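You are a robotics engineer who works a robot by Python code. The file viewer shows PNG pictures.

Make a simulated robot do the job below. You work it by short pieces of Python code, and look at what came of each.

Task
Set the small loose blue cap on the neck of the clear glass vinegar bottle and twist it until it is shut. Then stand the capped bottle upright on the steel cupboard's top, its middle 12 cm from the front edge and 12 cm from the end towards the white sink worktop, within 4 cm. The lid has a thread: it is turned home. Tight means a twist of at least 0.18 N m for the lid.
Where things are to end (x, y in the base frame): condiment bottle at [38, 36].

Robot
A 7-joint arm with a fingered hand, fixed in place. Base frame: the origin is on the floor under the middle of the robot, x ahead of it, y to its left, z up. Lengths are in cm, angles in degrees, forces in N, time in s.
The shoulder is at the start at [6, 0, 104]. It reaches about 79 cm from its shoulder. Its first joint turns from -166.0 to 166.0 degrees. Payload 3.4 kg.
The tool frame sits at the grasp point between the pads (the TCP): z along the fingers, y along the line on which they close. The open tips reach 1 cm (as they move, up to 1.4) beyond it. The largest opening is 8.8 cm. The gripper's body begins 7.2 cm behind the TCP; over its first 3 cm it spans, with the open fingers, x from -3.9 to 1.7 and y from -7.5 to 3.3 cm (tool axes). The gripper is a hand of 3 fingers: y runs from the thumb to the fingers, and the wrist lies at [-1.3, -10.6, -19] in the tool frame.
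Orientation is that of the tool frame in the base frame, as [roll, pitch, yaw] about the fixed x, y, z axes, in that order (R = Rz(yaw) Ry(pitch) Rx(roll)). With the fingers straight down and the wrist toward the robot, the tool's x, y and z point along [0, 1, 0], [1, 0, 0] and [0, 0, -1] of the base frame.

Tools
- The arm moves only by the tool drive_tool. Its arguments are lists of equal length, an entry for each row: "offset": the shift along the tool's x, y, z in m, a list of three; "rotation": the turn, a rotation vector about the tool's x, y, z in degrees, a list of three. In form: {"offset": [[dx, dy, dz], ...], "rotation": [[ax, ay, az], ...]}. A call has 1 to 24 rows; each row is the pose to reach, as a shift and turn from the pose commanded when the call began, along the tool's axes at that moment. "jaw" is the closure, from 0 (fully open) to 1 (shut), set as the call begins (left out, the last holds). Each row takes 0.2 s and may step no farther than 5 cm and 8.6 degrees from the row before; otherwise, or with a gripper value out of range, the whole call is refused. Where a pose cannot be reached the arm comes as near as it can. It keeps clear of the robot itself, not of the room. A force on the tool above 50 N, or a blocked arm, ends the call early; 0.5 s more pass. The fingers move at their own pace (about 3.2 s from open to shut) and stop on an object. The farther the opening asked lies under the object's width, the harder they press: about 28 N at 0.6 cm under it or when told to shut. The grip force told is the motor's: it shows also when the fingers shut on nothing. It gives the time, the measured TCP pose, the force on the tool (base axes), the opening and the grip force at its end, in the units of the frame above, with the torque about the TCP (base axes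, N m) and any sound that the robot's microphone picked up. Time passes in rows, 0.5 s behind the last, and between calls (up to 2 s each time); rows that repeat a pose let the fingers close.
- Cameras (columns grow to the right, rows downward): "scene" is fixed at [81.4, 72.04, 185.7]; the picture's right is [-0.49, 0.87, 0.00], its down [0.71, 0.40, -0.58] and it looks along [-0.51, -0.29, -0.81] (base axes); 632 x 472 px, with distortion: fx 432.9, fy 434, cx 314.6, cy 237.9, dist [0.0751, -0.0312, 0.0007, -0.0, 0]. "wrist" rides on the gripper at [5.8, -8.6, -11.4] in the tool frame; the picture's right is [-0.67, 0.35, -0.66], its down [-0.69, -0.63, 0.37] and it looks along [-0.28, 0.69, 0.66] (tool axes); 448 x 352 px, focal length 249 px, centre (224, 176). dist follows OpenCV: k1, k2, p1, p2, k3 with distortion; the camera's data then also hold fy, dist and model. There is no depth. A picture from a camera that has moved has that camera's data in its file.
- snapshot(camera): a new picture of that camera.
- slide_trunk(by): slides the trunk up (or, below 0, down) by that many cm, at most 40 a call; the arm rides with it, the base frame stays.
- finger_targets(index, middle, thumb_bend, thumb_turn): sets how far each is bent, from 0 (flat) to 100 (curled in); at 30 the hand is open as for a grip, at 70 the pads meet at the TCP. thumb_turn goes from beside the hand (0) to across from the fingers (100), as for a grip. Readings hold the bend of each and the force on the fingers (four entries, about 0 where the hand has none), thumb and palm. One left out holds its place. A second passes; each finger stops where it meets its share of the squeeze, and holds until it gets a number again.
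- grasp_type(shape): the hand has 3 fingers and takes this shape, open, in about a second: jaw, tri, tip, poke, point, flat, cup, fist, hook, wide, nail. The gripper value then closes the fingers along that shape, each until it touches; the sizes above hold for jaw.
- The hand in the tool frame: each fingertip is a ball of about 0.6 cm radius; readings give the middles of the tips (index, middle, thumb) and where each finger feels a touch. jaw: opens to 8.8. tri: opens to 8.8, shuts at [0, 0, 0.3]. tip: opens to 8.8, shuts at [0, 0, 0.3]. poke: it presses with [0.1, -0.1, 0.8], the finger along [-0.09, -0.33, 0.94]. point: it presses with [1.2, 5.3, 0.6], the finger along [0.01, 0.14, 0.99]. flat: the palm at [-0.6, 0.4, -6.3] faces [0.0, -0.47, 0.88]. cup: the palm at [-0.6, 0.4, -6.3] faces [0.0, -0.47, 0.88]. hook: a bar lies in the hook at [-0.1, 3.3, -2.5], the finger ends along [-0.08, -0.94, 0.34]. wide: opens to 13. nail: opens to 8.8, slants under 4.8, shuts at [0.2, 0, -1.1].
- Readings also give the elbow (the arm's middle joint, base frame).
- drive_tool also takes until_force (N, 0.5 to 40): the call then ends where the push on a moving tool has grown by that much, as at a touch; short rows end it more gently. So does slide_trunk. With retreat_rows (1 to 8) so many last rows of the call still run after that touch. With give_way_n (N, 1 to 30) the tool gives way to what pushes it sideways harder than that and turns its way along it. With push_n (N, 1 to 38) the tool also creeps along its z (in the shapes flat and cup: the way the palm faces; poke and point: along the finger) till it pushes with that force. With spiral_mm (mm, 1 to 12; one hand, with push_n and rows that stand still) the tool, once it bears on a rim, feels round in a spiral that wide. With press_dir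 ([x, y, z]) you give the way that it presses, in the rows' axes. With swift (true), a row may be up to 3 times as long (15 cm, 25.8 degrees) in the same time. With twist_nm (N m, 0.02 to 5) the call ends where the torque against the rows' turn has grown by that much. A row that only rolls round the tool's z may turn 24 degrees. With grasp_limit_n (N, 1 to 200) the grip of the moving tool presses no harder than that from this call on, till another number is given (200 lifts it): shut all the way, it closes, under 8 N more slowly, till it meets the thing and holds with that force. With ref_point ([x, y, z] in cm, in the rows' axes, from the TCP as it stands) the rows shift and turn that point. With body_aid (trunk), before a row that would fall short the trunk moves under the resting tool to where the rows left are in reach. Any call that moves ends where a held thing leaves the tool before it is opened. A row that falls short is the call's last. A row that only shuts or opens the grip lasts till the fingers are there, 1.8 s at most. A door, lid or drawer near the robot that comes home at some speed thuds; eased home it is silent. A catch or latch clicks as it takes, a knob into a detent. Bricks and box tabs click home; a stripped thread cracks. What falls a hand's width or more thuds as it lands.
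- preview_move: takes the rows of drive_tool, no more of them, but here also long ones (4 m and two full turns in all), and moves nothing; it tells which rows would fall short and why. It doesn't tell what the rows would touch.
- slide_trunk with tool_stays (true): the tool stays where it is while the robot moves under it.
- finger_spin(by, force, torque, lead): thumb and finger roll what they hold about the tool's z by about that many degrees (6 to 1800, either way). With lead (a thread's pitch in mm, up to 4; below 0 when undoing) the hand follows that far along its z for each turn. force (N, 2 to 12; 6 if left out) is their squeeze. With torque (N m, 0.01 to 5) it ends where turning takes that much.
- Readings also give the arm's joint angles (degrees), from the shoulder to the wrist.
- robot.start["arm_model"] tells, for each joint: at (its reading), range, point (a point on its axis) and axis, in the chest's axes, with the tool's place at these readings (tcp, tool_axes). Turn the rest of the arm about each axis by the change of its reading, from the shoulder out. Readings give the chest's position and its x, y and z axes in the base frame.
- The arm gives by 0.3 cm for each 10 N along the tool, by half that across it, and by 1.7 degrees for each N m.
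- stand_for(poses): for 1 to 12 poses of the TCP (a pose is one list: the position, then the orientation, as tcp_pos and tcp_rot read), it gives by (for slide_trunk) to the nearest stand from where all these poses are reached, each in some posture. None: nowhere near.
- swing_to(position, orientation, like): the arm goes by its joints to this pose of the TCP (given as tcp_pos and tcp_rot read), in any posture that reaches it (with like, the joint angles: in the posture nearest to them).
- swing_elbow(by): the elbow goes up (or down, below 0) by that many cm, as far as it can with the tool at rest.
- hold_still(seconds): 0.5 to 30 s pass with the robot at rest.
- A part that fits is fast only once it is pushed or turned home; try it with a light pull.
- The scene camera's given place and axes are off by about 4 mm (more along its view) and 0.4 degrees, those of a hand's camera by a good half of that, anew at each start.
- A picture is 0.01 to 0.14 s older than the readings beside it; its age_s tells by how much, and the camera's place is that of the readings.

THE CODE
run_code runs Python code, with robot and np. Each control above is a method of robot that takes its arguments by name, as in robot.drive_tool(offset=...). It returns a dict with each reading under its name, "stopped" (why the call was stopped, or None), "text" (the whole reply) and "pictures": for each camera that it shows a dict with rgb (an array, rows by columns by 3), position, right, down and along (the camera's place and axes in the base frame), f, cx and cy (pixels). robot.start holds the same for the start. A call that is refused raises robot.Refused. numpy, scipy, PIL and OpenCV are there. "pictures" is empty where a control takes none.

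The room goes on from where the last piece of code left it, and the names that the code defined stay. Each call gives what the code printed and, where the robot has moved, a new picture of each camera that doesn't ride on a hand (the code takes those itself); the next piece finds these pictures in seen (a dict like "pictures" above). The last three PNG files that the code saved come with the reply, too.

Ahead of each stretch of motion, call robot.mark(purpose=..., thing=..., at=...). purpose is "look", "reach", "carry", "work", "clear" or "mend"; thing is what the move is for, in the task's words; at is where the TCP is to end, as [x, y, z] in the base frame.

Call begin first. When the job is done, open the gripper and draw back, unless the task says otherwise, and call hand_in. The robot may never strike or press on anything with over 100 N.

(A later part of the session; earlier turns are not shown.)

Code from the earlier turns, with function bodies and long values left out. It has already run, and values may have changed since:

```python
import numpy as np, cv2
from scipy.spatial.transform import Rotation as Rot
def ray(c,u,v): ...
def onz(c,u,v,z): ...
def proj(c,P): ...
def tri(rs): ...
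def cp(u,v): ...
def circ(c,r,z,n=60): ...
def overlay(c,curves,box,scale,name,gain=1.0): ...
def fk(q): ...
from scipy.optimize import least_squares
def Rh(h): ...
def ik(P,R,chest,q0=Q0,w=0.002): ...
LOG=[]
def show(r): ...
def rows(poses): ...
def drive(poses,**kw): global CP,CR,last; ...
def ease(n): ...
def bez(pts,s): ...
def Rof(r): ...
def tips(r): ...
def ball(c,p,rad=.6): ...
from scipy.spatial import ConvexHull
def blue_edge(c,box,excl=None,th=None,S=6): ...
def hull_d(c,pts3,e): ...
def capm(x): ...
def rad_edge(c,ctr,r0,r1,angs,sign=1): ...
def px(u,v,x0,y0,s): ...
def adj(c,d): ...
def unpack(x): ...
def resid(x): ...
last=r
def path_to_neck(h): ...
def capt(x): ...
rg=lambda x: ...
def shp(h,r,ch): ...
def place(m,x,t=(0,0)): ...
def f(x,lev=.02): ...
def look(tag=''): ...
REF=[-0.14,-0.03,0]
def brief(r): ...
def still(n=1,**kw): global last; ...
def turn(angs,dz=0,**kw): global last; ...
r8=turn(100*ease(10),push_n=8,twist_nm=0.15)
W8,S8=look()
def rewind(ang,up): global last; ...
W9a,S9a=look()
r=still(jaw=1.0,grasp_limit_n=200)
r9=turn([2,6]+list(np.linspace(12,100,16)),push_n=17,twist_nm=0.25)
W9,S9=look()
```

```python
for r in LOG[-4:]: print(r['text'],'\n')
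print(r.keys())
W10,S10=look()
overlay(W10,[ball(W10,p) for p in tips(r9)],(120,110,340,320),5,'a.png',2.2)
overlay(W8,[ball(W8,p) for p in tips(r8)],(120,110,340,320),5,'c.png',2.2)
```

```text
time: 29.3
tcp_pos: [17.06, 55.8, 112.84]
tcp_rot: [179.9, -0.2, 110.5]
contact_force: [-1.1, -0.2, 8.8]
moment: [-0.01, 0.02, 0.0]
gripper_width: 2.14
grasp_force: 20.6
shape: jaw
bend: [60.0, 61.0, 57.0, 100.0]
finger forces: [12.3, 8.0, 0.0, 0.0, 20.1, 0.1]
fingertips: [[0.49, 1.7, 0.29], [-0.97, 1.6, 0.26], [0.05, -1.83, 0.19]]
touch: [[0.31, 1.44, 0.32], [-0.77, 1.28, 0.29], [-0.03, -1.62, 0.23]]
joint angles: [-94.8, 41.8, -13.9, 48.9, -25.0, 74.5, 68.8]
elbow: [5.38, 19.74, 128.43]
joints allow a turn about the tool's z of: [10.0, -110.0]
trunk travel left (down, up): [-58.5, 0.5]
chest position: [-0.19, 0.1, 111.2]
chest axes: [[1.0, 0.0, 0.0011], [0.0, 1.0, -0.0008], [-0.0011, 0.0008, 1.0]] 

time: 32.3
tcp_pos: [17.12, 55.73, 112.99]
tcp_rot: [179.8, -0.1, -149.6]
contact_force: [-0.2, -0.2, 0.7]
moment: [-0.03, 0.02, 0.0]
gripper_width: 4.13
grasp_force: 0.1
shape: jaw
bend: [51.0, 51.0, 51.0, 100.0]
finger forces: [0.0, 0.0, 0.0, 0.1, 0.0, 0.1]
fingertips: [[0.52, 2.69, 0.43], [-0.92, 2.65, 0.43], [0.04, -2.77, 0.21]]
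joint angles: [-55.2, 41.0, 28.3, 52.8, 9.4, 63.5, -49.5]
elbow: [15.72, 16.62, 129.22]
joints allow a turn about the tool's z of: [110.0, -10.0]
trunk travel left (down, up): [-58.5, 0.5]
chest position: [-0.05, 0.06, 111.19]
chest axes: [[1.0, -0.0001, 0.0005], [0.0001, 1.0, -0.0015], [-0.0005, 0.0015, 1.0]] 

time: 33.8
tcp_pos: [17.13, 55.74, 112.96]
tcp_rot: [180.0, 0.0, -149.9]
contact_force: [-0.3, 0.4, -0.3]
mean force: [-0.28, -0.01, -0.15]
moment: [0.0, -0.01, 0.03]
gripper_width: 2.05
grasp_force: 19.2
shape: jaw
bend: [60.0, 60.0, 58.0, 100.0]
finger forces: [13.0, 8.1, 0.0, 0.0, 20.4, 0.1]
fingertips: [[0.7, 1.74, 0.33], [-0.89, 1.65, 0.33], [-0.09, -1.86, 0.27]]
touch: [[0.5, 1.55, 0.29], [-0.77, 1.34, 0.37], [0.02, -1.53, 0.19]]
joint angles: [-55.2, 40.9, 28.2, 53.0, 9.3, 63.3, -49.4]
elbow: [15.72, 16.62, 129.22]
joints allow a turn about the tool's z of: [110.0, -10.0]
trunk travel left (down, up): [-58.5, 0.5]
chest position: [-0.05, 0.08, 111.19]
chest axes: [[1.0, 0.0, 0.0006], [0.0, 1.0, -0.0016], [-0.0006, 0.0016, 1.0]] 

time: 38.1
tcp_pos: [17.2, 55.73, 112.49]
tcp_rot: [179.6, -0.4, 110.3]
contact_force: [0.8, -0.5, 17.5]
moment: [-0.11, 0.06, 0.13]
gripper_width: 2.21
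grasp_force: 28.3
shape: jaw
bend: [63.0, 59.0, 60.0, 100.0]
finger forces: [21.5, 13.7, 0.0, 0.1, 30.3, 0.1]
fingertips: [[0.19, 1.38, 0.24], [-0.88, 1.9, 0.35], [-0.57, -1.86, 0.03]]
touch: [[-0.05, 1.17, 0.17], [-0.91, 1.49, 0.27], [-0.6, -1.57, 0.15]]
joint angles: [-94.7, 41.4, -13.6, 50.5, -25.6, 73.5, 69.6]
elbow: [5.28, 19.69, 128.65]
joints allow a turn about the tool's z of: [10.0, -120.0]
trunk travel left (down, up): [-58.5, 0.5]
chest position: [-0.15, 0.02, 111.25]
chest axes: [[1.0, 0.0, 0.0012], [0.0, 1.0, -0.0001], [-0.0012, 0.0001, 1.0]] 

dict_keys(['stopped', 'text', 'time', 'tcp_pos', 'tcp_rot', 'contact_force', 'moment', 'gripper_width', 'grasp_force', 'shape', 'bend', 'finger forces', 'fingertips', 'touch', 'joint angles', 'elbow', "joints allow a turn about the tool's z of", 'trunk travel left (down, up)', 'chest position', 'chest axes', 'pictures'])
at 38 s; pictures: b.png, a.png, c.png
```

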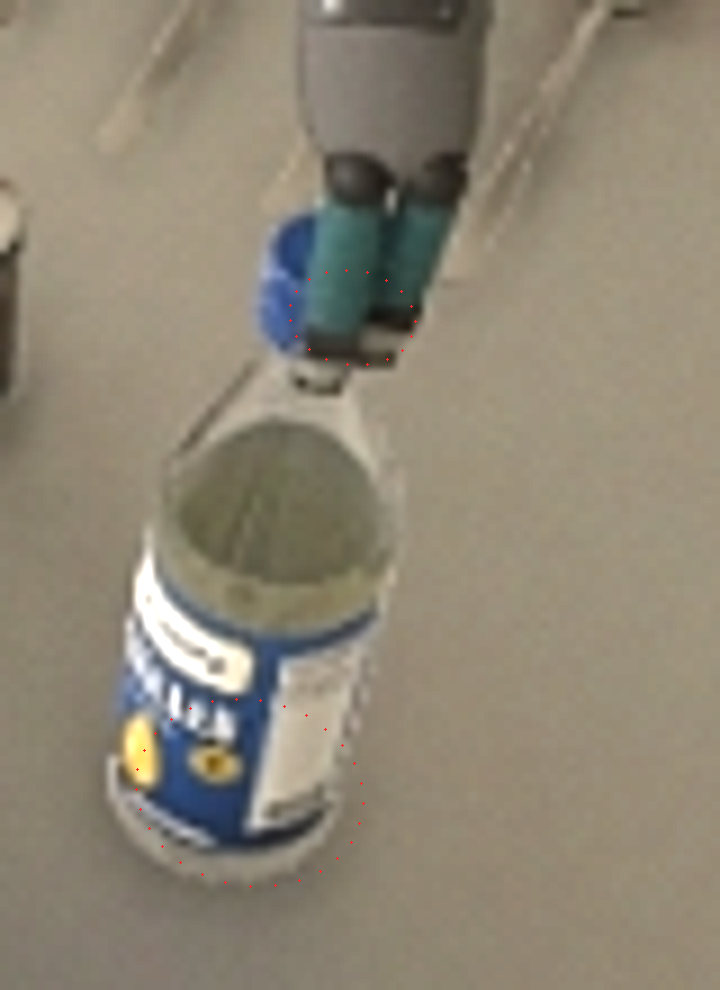

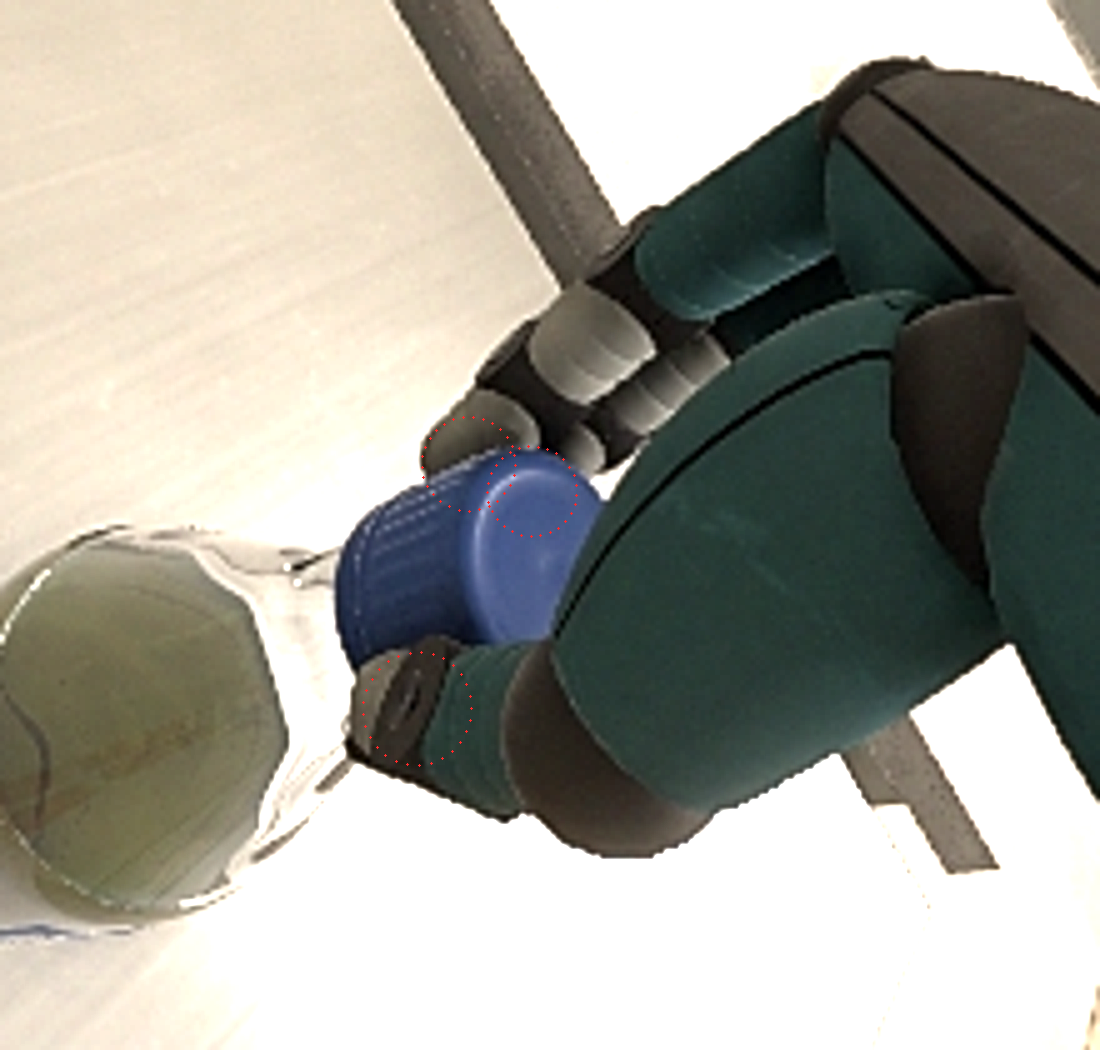

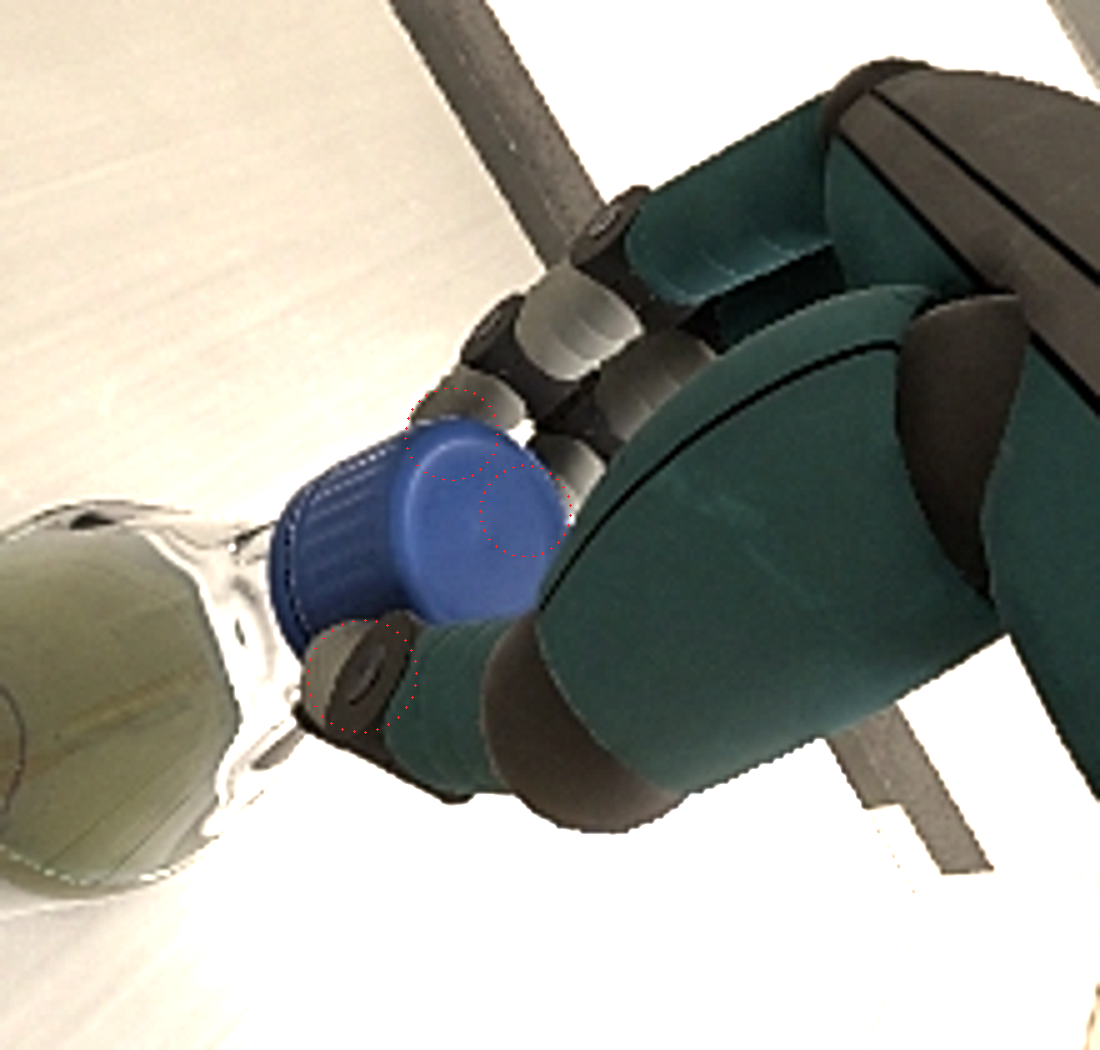

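```python
r=robot.drive_tool(offset=[[0,0,-.003],[-.001,0,-.0062]],rotation=[[0,0,-2.],[0,0,-5.]],ref_point=[-.9,0,0]);last=r;LOG.append(r);brief(r)
r11=still(jaw=0.5)
W11,S11=look()
overlay(W11,[],(150,170,270,280),8,'c.png',2.0)
```

```text
time: 38.9 | tcp_pos: [17.01, 55.71, 112.54] | tcp_rot: [179.7, 0.2, 114.9] | contact_force: [1.1, 0.5, 8.2] | moment: [-0.05, 0.03, 0.05] | gripper_width: 2.16 | grasp_force: 28.1 | finger forces: [20.5, 11.0, 0.0, 0.0, 27.3, 0.1] | touch: [[0.06, 1.14, 0.24], [-0.94, 1.51, 0.32], [-0.4, -1.55, -0.01]] | joints allow a turn about the tool's z of: [20.0, -110.0]
time: 40.6 | tcp_pos: [17.01, 55.75, 112.52] | tcp_rot: [179.8, 0.3, 114.9] | contact_force: [0.0, -0.7, -0.3] | mean force: [0.26, 0.17, 0.28] | moment: [-0.02, 0.03, 0.0] | gripper_width: 4.41 | grasp_force: 0.2 | finger forces: [0.0, 0.1, 0.1, 0.1, 0.0, 0.0] | joints allow a turn about the tool's z of: [20.0, -110.0]
at 41 s; pictures: scene, a.png, b.png, c.png
```

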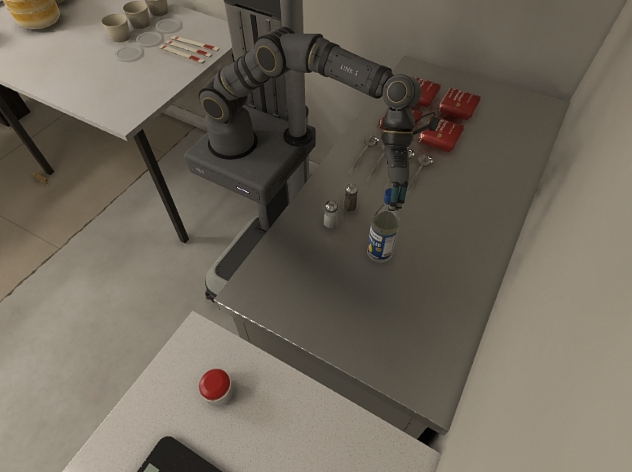

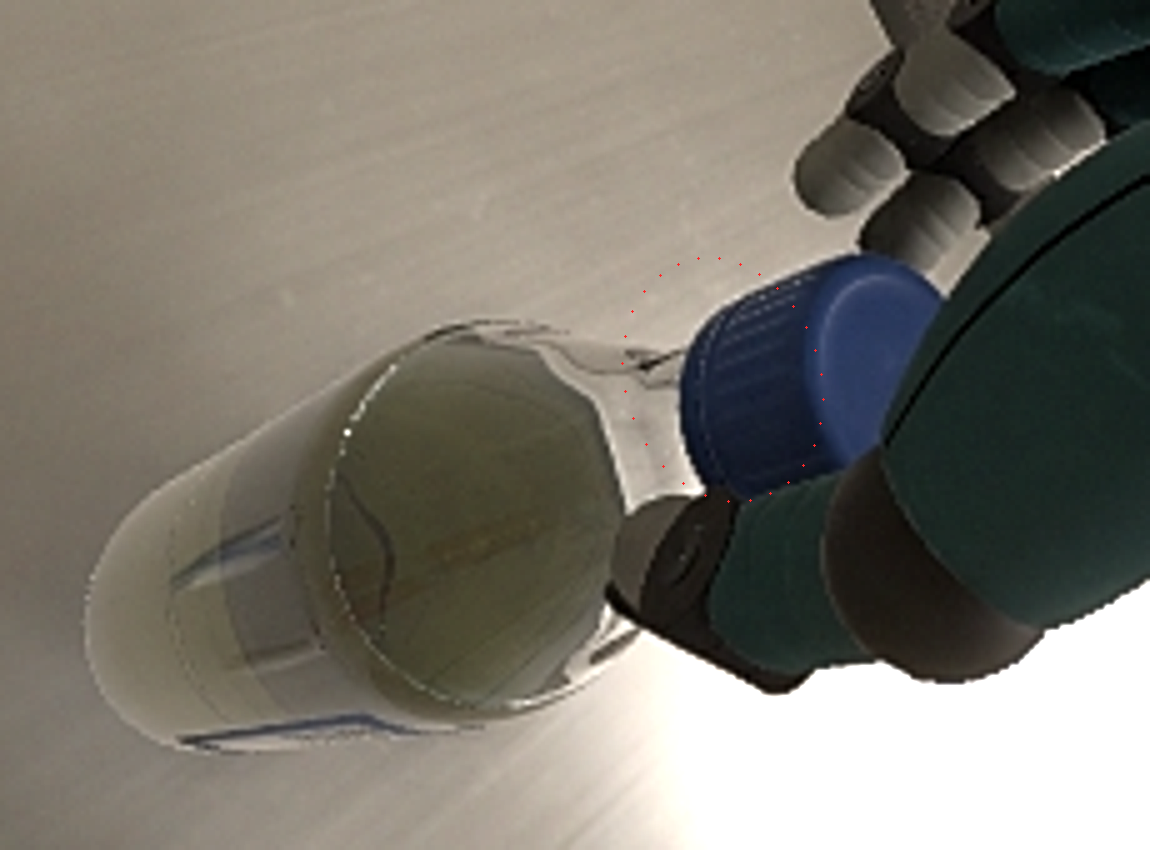

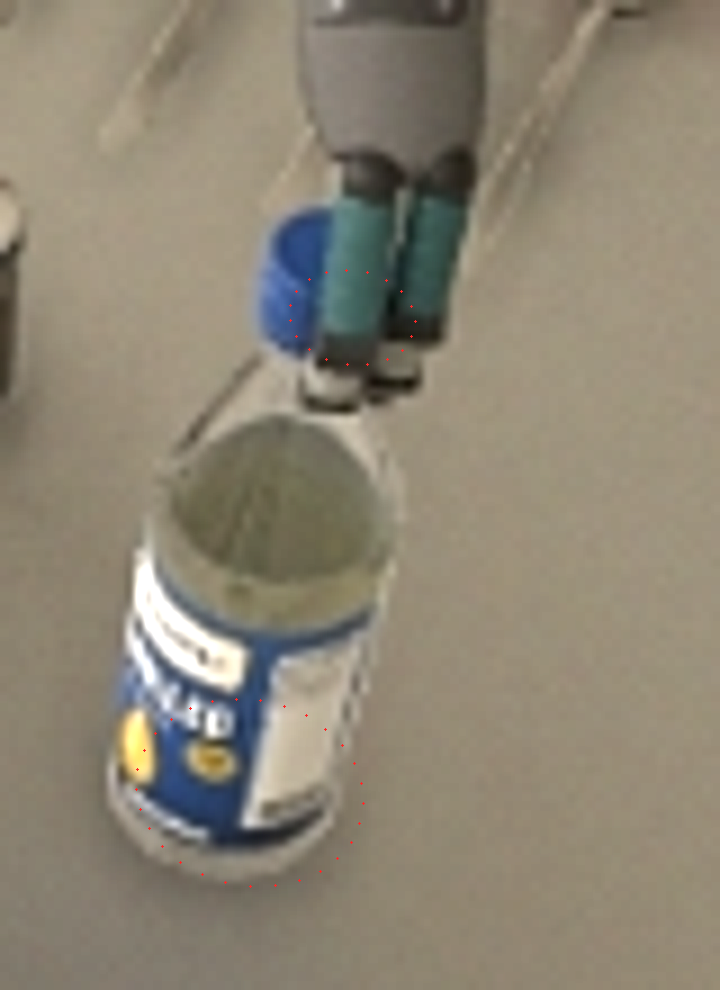

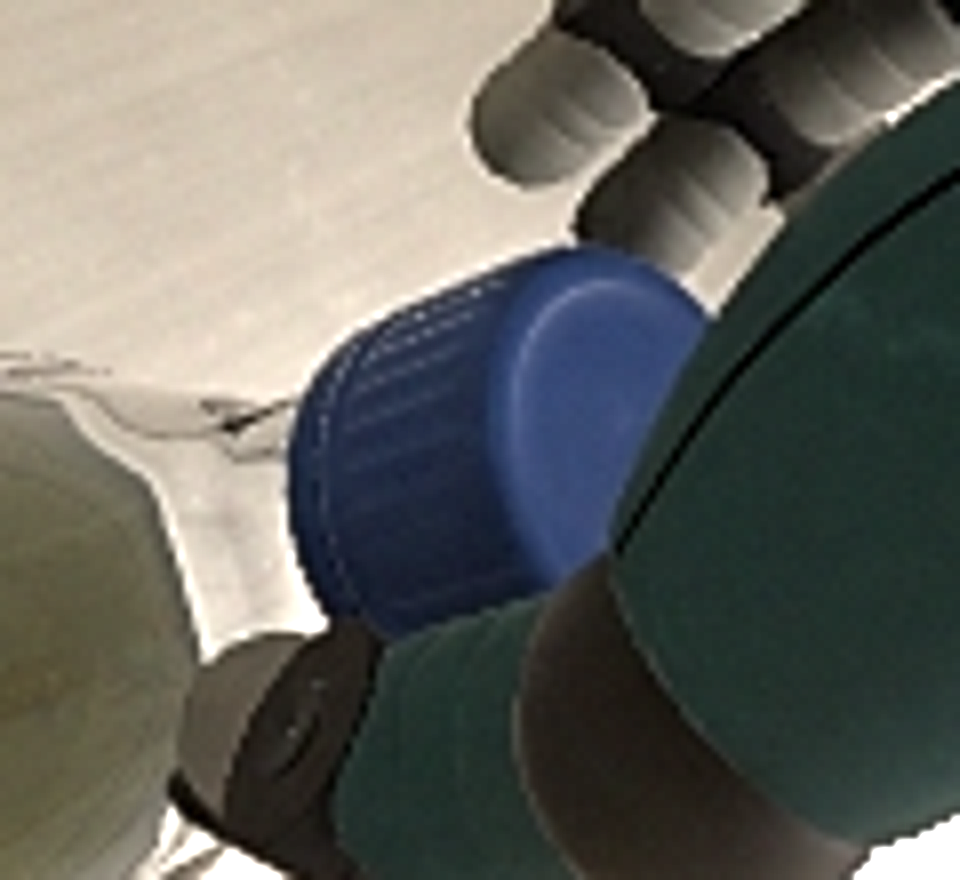

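```python
def edges_model(c,pts3,sel,span=4,step=6):
    p=proj(c,pts3);H=ConvexHull(p);ctr=p[H.vertices].mean(0);ctr=(p.min(0)+p.max(0))/2;out=[]
    for a in sel:
        d=np.array([np.cos(np.radians(a)),np.sin(np.radians(a))])
        den=H.equations[:,:2]@d;t=-(H.equations[:,:2]@ctr+H.equations[:,2])/den;t=t[den>0].min()
        out.append(rad_edge(c,ctr,t-span,t+span,[a])[0])
    return np.array(out)
def closed(x): return np.r_[circ(x,1.55,111.19+x[3]),place(shp(1.88,1.54,.31),[x[0],x[1],x[2]+x[3]])]
def fitclosed(W,S,x0,selw,sels):
    x=np.array(x0,float)
    for sp in (5,2.5):
        ew=edges_model(W,closed(x),selw,sp);es=edges_model(S,closed(x),sels,2)
        f=lambda x:np.r_[hull_d(W,closed(x),ew),hull_d(S,closed(x),es)*1.5,x[3]*8]
        x=least_squares(f,x,loss='cauchy',f_scale=.4).x
    return x
for nm,W,S,r_,x0,sw,ss in (('8',W8,S8,r8,[17.1,55.7,111.6,0],range(160,345,5),range(130,240,10)),('9a',W9a,S9a,LOG[-5],[17.1,55.7,111.6,0],range(140,350,5),range(0,360,15)),('9',W9,S9,r9,[17.4,54.9,111.55,0],range(170,310,5),range(110,260,10)),('10',W10,S10,r9,[17.4,54.9,111.55,0],range(170,310,5),range(110,260,10)),('11',W11,S11,r11,[17.4,54.9,111.55,0],range(155,310,5),range(110,280,10))):
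    x=fitclosed(W,S,x0,sw,ss);print(nm,x,Rof(r_).T@(np.r_[x[:2],x[2]+x[3]+1.88]-r_['tcp_pos']))
X11=x
overlay(W11,[closed(x)],(150,170,270,280),8,'c.png',2.0)
def cmdpose():
    t=robot.preview_move(offset=[[0,0,0]],rotation=[[0,0,0]])['text']
    T=np.array(eval(t[t.index('[['):t.index(']]')+2]))
    return (T-np.array(last['fingertips'])@Rof(last).T).mean(0)
print(cmdpose())
```

```text
8 [ 16.86  55.76 111.53   0.5 ] [ 0.03 -0.2  -1.07]
9a [ 16.87  55.86 111.65   0.08] [ 0.15  0.24 -0.62]
9 [ 17.52  54.98 111.56   0.1 ] [-0.81  0.05 -1.05]
10 [ 17.52  54.98 111.55   0.11] [-0.81  0.04 -1.05]
11 [ 17.49  54.96 111.55   0.13] [-0.93  0.11 -1.04]
[ 17.11  55.71 112.18]
at 41 s; pictures: scene, c.png
```

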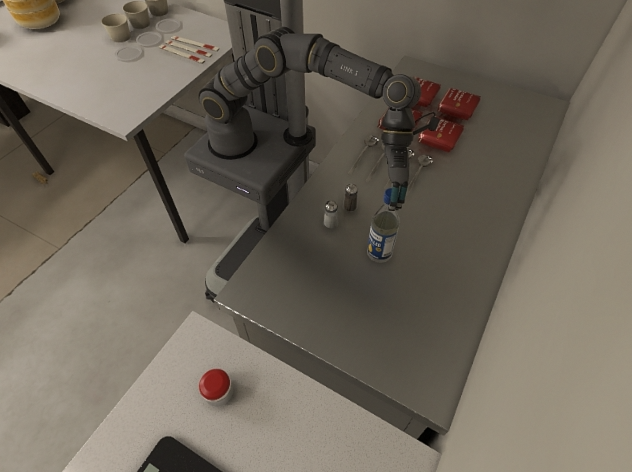

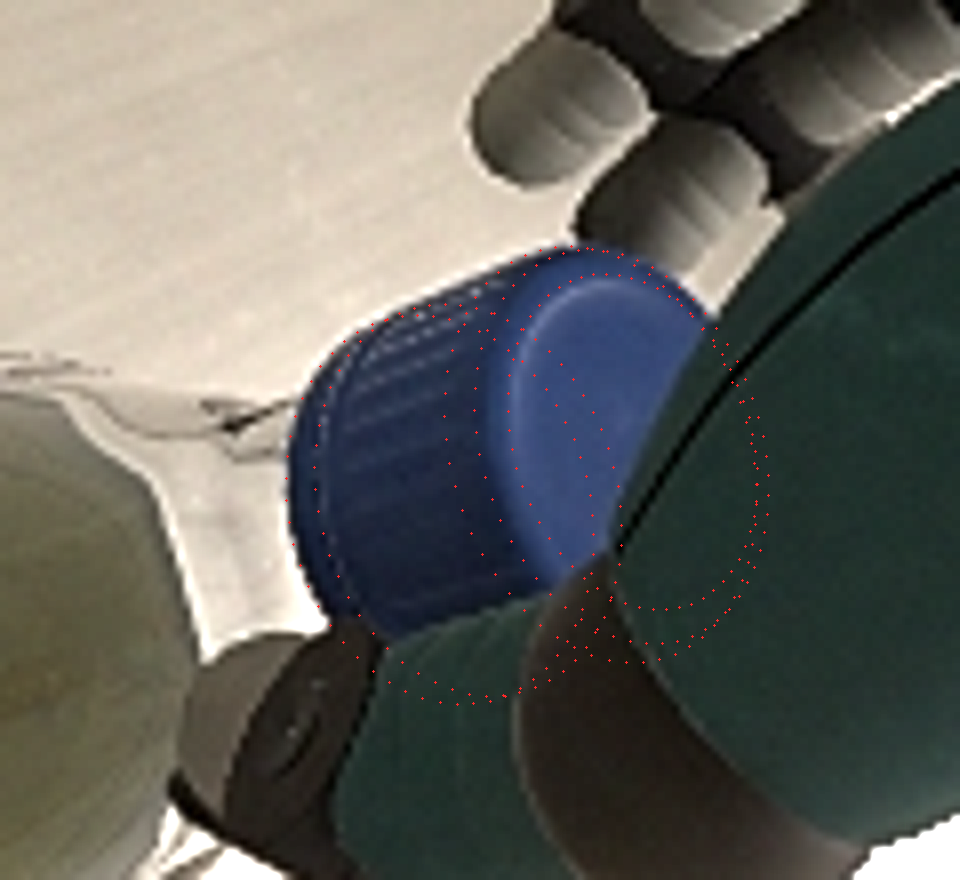

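```python
C=np.array([17.47,54.95])
CP=cmdpose();CR=Rh(25.1)
def tcp_for(h,xc,z): return np.r_[C-(Rh(h)@[xc,0,0])[:2],z]
ss=ease(7);d0=CP-tcp_for(25.1,-.85,112.2)
poses=[(tcp_for(25.1+70*s,-.85+1.4*s,112.2+1.1*min(1,s*2))+d0*(1-s),Rh(25.1+70*s)) for s in ss]
robot.mark(purpose='work',thing='small loose blue cap',at=[17.6,55.0,113.0])
def drive(poses,**kw):
    global CP,CR,last
    r=robot.drive_tool(**rows(poses),**kw); last=r; LOG.append(r)
    CP=np.array(poses[-1][0],float);CR=poses[-1][1]
    brief(r); return r
def capc(r):
    T=np.array([t for t in r['touch'] if t is not None])[:,:2]
    return least_squares(lambda c:np.linalg.norm(T-c,axis=1)-1.53,[0,0]).x
r=drive(poses)
assert not r['stopped']
W,S=look();x=fitclosed(W,S,X11,range(140,350,5),range(0,360,15));print(x,Rof(r).T@(np.r_[x[:2],x[2]+x[3]+1.88]-r['tcp_pos']))
r12=still(jaw=1.0)
W12,S12=look();x=fitclosed(W12,S12,X11,range(140,350,5),range(0,360,15));print(x,Rof(r12).T@(np.r_[x[:2],x[2]+x[3]+1.88]-r12['tcp_pos']),capc(r12),r12['fingertips'],r12['bend'])
```

```text
Traceback (most recent call last):
  File "code25", line 16, in <module>
    r=drive(poses)
  File "code25", line 10, in drive
    r=robot.drive_tool(**rows(poses),**kw); last=r; LOG.append(r)
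Refused: row 2 steps farther than a row can; nothing moved
at 41 s; pictures: scene
```

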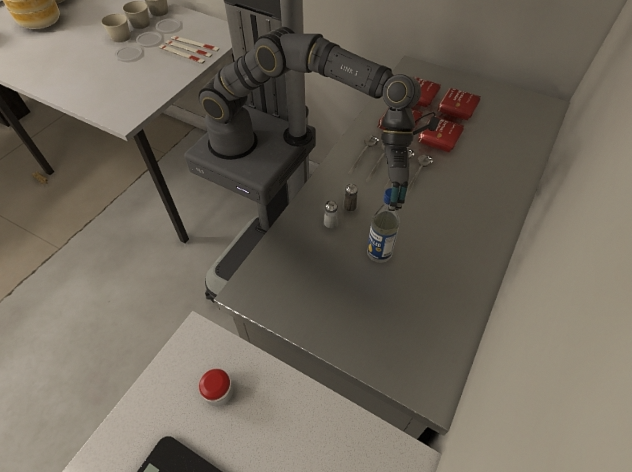

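```python
ss=np.cumsum([4,7,8.2,8.2,8.2,8.2,8.2,8,6.5,3.5])/70
poses=[(tcp_for(25.1+70*s,-.85+1.4*s,112.2+1.1*min(1,s*2))+d0*(1-s),Rh(25.1+70*s)) for s in ss]
r=drive(poses)
assert not r['stopped']
W,S=look();x=fitclosed(W,S,X11,range(140,350,5),range(0,360,15));print(x,Rof(r).T@(np.r_[x[:2],x[2]+x[3]+1.88]-r['tcp_pos']))
r12=still(jaw=1.0)
W12,S12=look();x=fitclosed(W12,S12,X11,range(140,350,5),range(0,360,15));print(x,Rof(r12).T@(np.r_[x[:2],x[2]+x[3]+1.88]-r12['tcp_pos']),capc(r12),r12['fingertips'],r12['bend'])
```

```text
time: 43.0 | tcp_pos: [18.0, 55.0, 113.26] | tcp_rot: [179.9, 0.3, -175.0] | contact_force: [0.6, -0.7, -0.5] | moment: [0.0, 0.0, 0.0] | gripper_width: 4.41 | grasp_force: 0.1 | finger forces: [0.0, 0.1, 0.1, 0.1, 0.1, 0.0] | joints allow a turn about the tool's z of: [90.0, -40.0]
[ 17.4   55.   111.63   0.05] [ 0.6   0.05 -0.3 ]
time: 45.1 | tcp_pos: [18.03, 55.01, 113.21] | tcp_rot: [179.9, 0.2, -175.1] | contact_force: [0.7, -0.6, 0.0] | mean force: [0.2, 0.08, 0.02] | moment: [0.04, 0.0, 0.03] | gripper_width: 2.16 | grasp_force: 21.7 | finger forces: [10.8, 5.1, 0.0, 0.1, 14.7, 0.0] | touch: [[0.57, 1.58, 0.29], [-0.55, 0.86, 0.37], [0.13, -1.37, 0.08]] | joints allow a turn about the tool's z of: [90.0, -40.0]
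[ 17.34  55.07 111.65   0.  ] [ 0.68  0.12 -0.33] [0.74 0.05] [[0.49, 1.93, 0.37], [-0.96, 1.0, 0.27], [-0.03, -1.75, 0.21]] [59.0, 67.0, 60.0, 100.0]
at 45 s; pictures: scene, a.png, b.png
```

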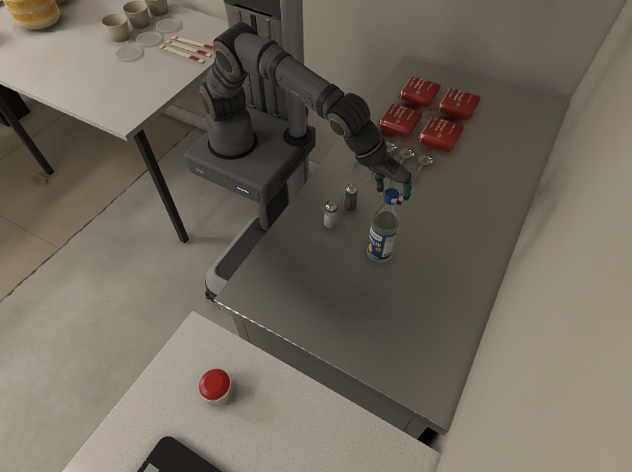

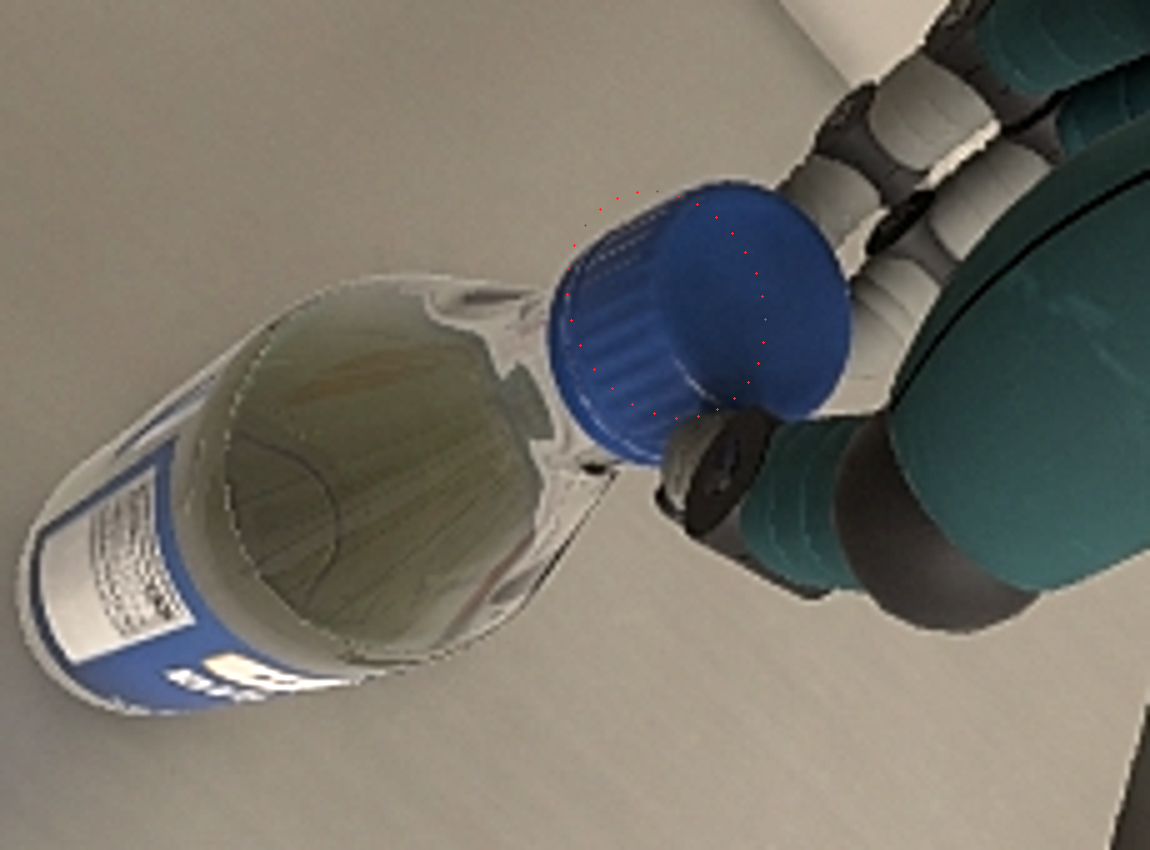

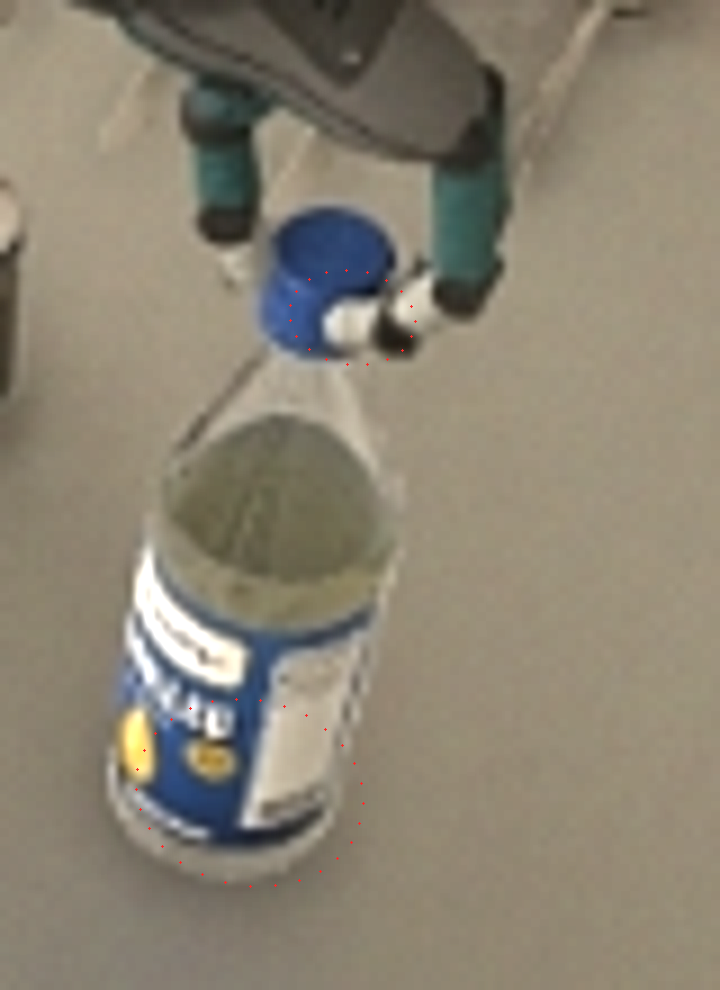

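```python
def tw(angs,xcs,xc0,**kw):
    global last
    off=[list(map(float,(np.array([xc0,0,0])-Rot.from_euler('z',a,degrees=True).apply([xc,0,0]))/100)) for a,xc in zip(angs,xcs)]
    r=robot.drive_tool(offset=off,rotation=[[0,0,float(a)] for a in angs],**kw);last=r;LOG.append(r);brief(r)
    print(r['stopped'],r['bend'],r['fingertips']);return r
r13=tw([3,8,13,18,23],[.65,.52,.4,.3,.25],.7,push_n=25,twist_nm=0.25)
W13,S13=look();x=fitclosed(W13,S13,X11,range(140,350,5),range(110,330,15));print(x,Rof(r13).T@(np.r_[x[:2],x[2]+x[3]+1.88]-r13['tcp_pos']),capc(r13))
```

```text
time: 46.8 | tcp_pos: [17.44, 54.76, 111.54] | tcp_rot: [179.9, -0.1, 164.1] | contact_force: [0.3, 1.0, 0.4] | moment: [0.01, -0.01, 0.0] | gripper_width: 0.0 | grasp_force: 12.6 | finger forces: [0.1, 0.1, 0.0, 0.0, 0.2, 0.0] | joints allow a turn about the tool's z of: [70.0, -70.0] | stopped in row 5: the held thing left the tool; the commanded pose is now the measured one
stopped in row 5: the held thing left the tool; the commanded pose is now the measured one [65.0, 71.0, 70.0, 100.0] [[0.45, 1.07, 0.42], [-0.96, 0.24, 0.31], [-0.05, -0.05, 0.15]]
Traceback (most recent call last):
  File "code27", line 8, in <module>
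    W13,S13=look();x=fitclosed(W13,S13,X11,range(140,350,5),range(110,330,15));print(x,Rof(r13).T@(np.r_[x[:2],x[2]+x[3]+1.88]-r13['tcp_pos']),capc(r13))
                                                                                                                                               ~~~~^^^^^
  File "code25", line 14, in capc
    T=np.array([t for t in r['touch'] if t is not None])[:,:2]
                           ~^^^^^^^^^
KeyError: 'touch'
at 47 s; pictures: scene, a.png, b.png
```

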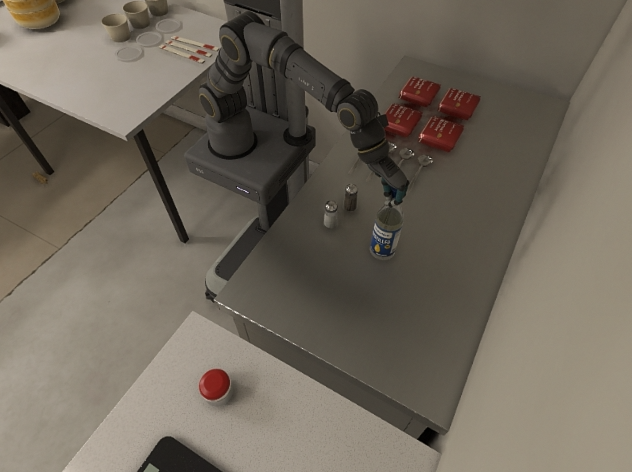

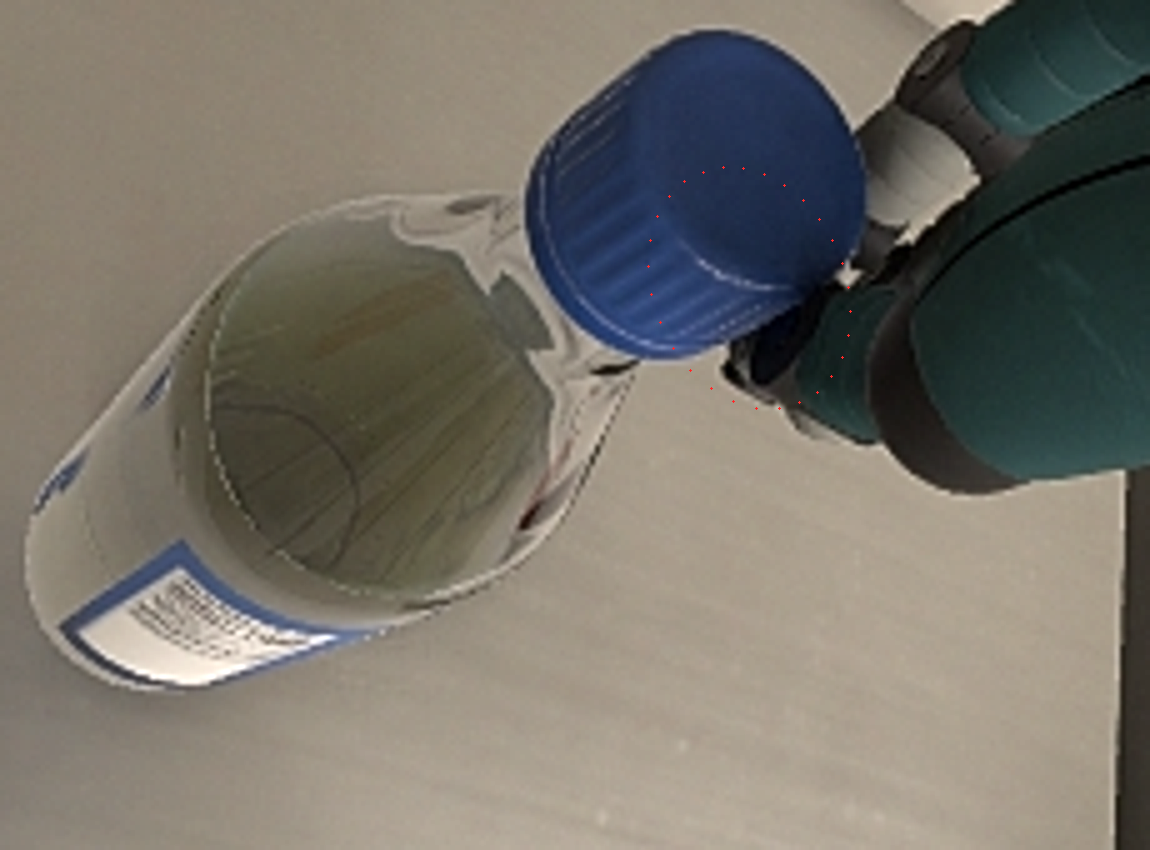

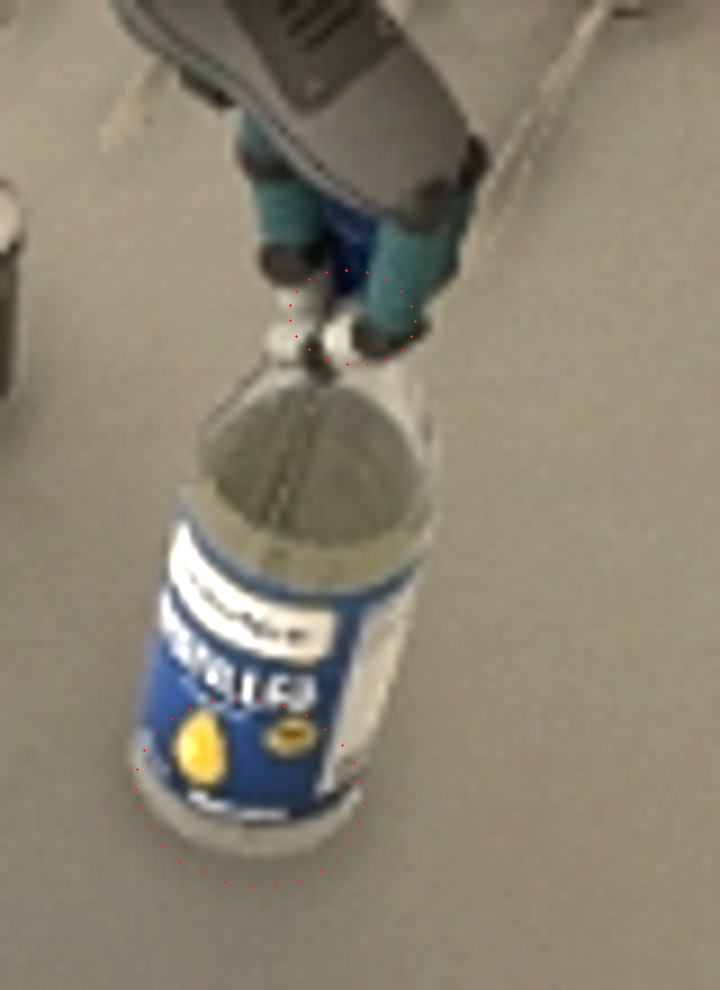

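```python
W14,S14=look()
x=fitclosed(W14,S14,[15.3,55.2,111.6,0],range(60,370,5),range(250,300,15));x=fitclosed(W14,S14,x,range(60,370,5),[270]);print(x,Rof(r13).T@(np.r_[x[:2],x[2]+x[3]+1.88]-r13['tcp_pos']))
X14=x
overlay(W14,[closed(x),circ(x,3.33,91.73,30)],(40,120,280,310),5,'a.png',1.6)
overlay(S14,[circ(x,3.3,90,30)],(355,165,435,275),9,'b.png',1.9)
overlay(W14,[],(0,0,448,352),3,'c.png',1.6)
print(r13['text'])
```

```text
[ 15.33  55.31 111.57   0.38] [ 2.19 -0.04 -2.28]
time: 46.8
tcp_pos: [17.44, 54.76, 111.54]
tcp_rot: [179.9, -0.1, 164.1]
contact_force: [0.3, 1.0, 0.4]
moment: [0.01, -0.01, 0.0]
gripper_width: 0.0
grasp_force: 12.6
shape: jaw
bend: [65.0, 71.0, 70.0, 100.0]
finger forces: [0.1, 0.1, 0.0, 0.0, 0.2, 0.0]
fingertips: [[0.45, 1.07, 0.42], [-0.96, 0.24, 0.31], [-0.05, -0.05, 0.15]]
joint angles: [-72.4, 25.1, 6.8, 76.3, -7.5, 41.9, 7.5]
elbow: [9.96, 13.47, 133.36]
joints allow a turn about the tool's z of: [70.0, -70.0]
trunk travel left (down, up): [-58.5, 0.5]
chest position: [-0.04, 0.16, 111.2]
chest axes: [[1.0, 0.0, 0.0005], [0.0, 1.0, -0.0013], [-0.0005, 0.0013, 1.0]]
stopped in row 5: the held thing left the tool; the commanded pose is now the measured one
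at 47 s; pictures: a.png, b.png, c.png
```

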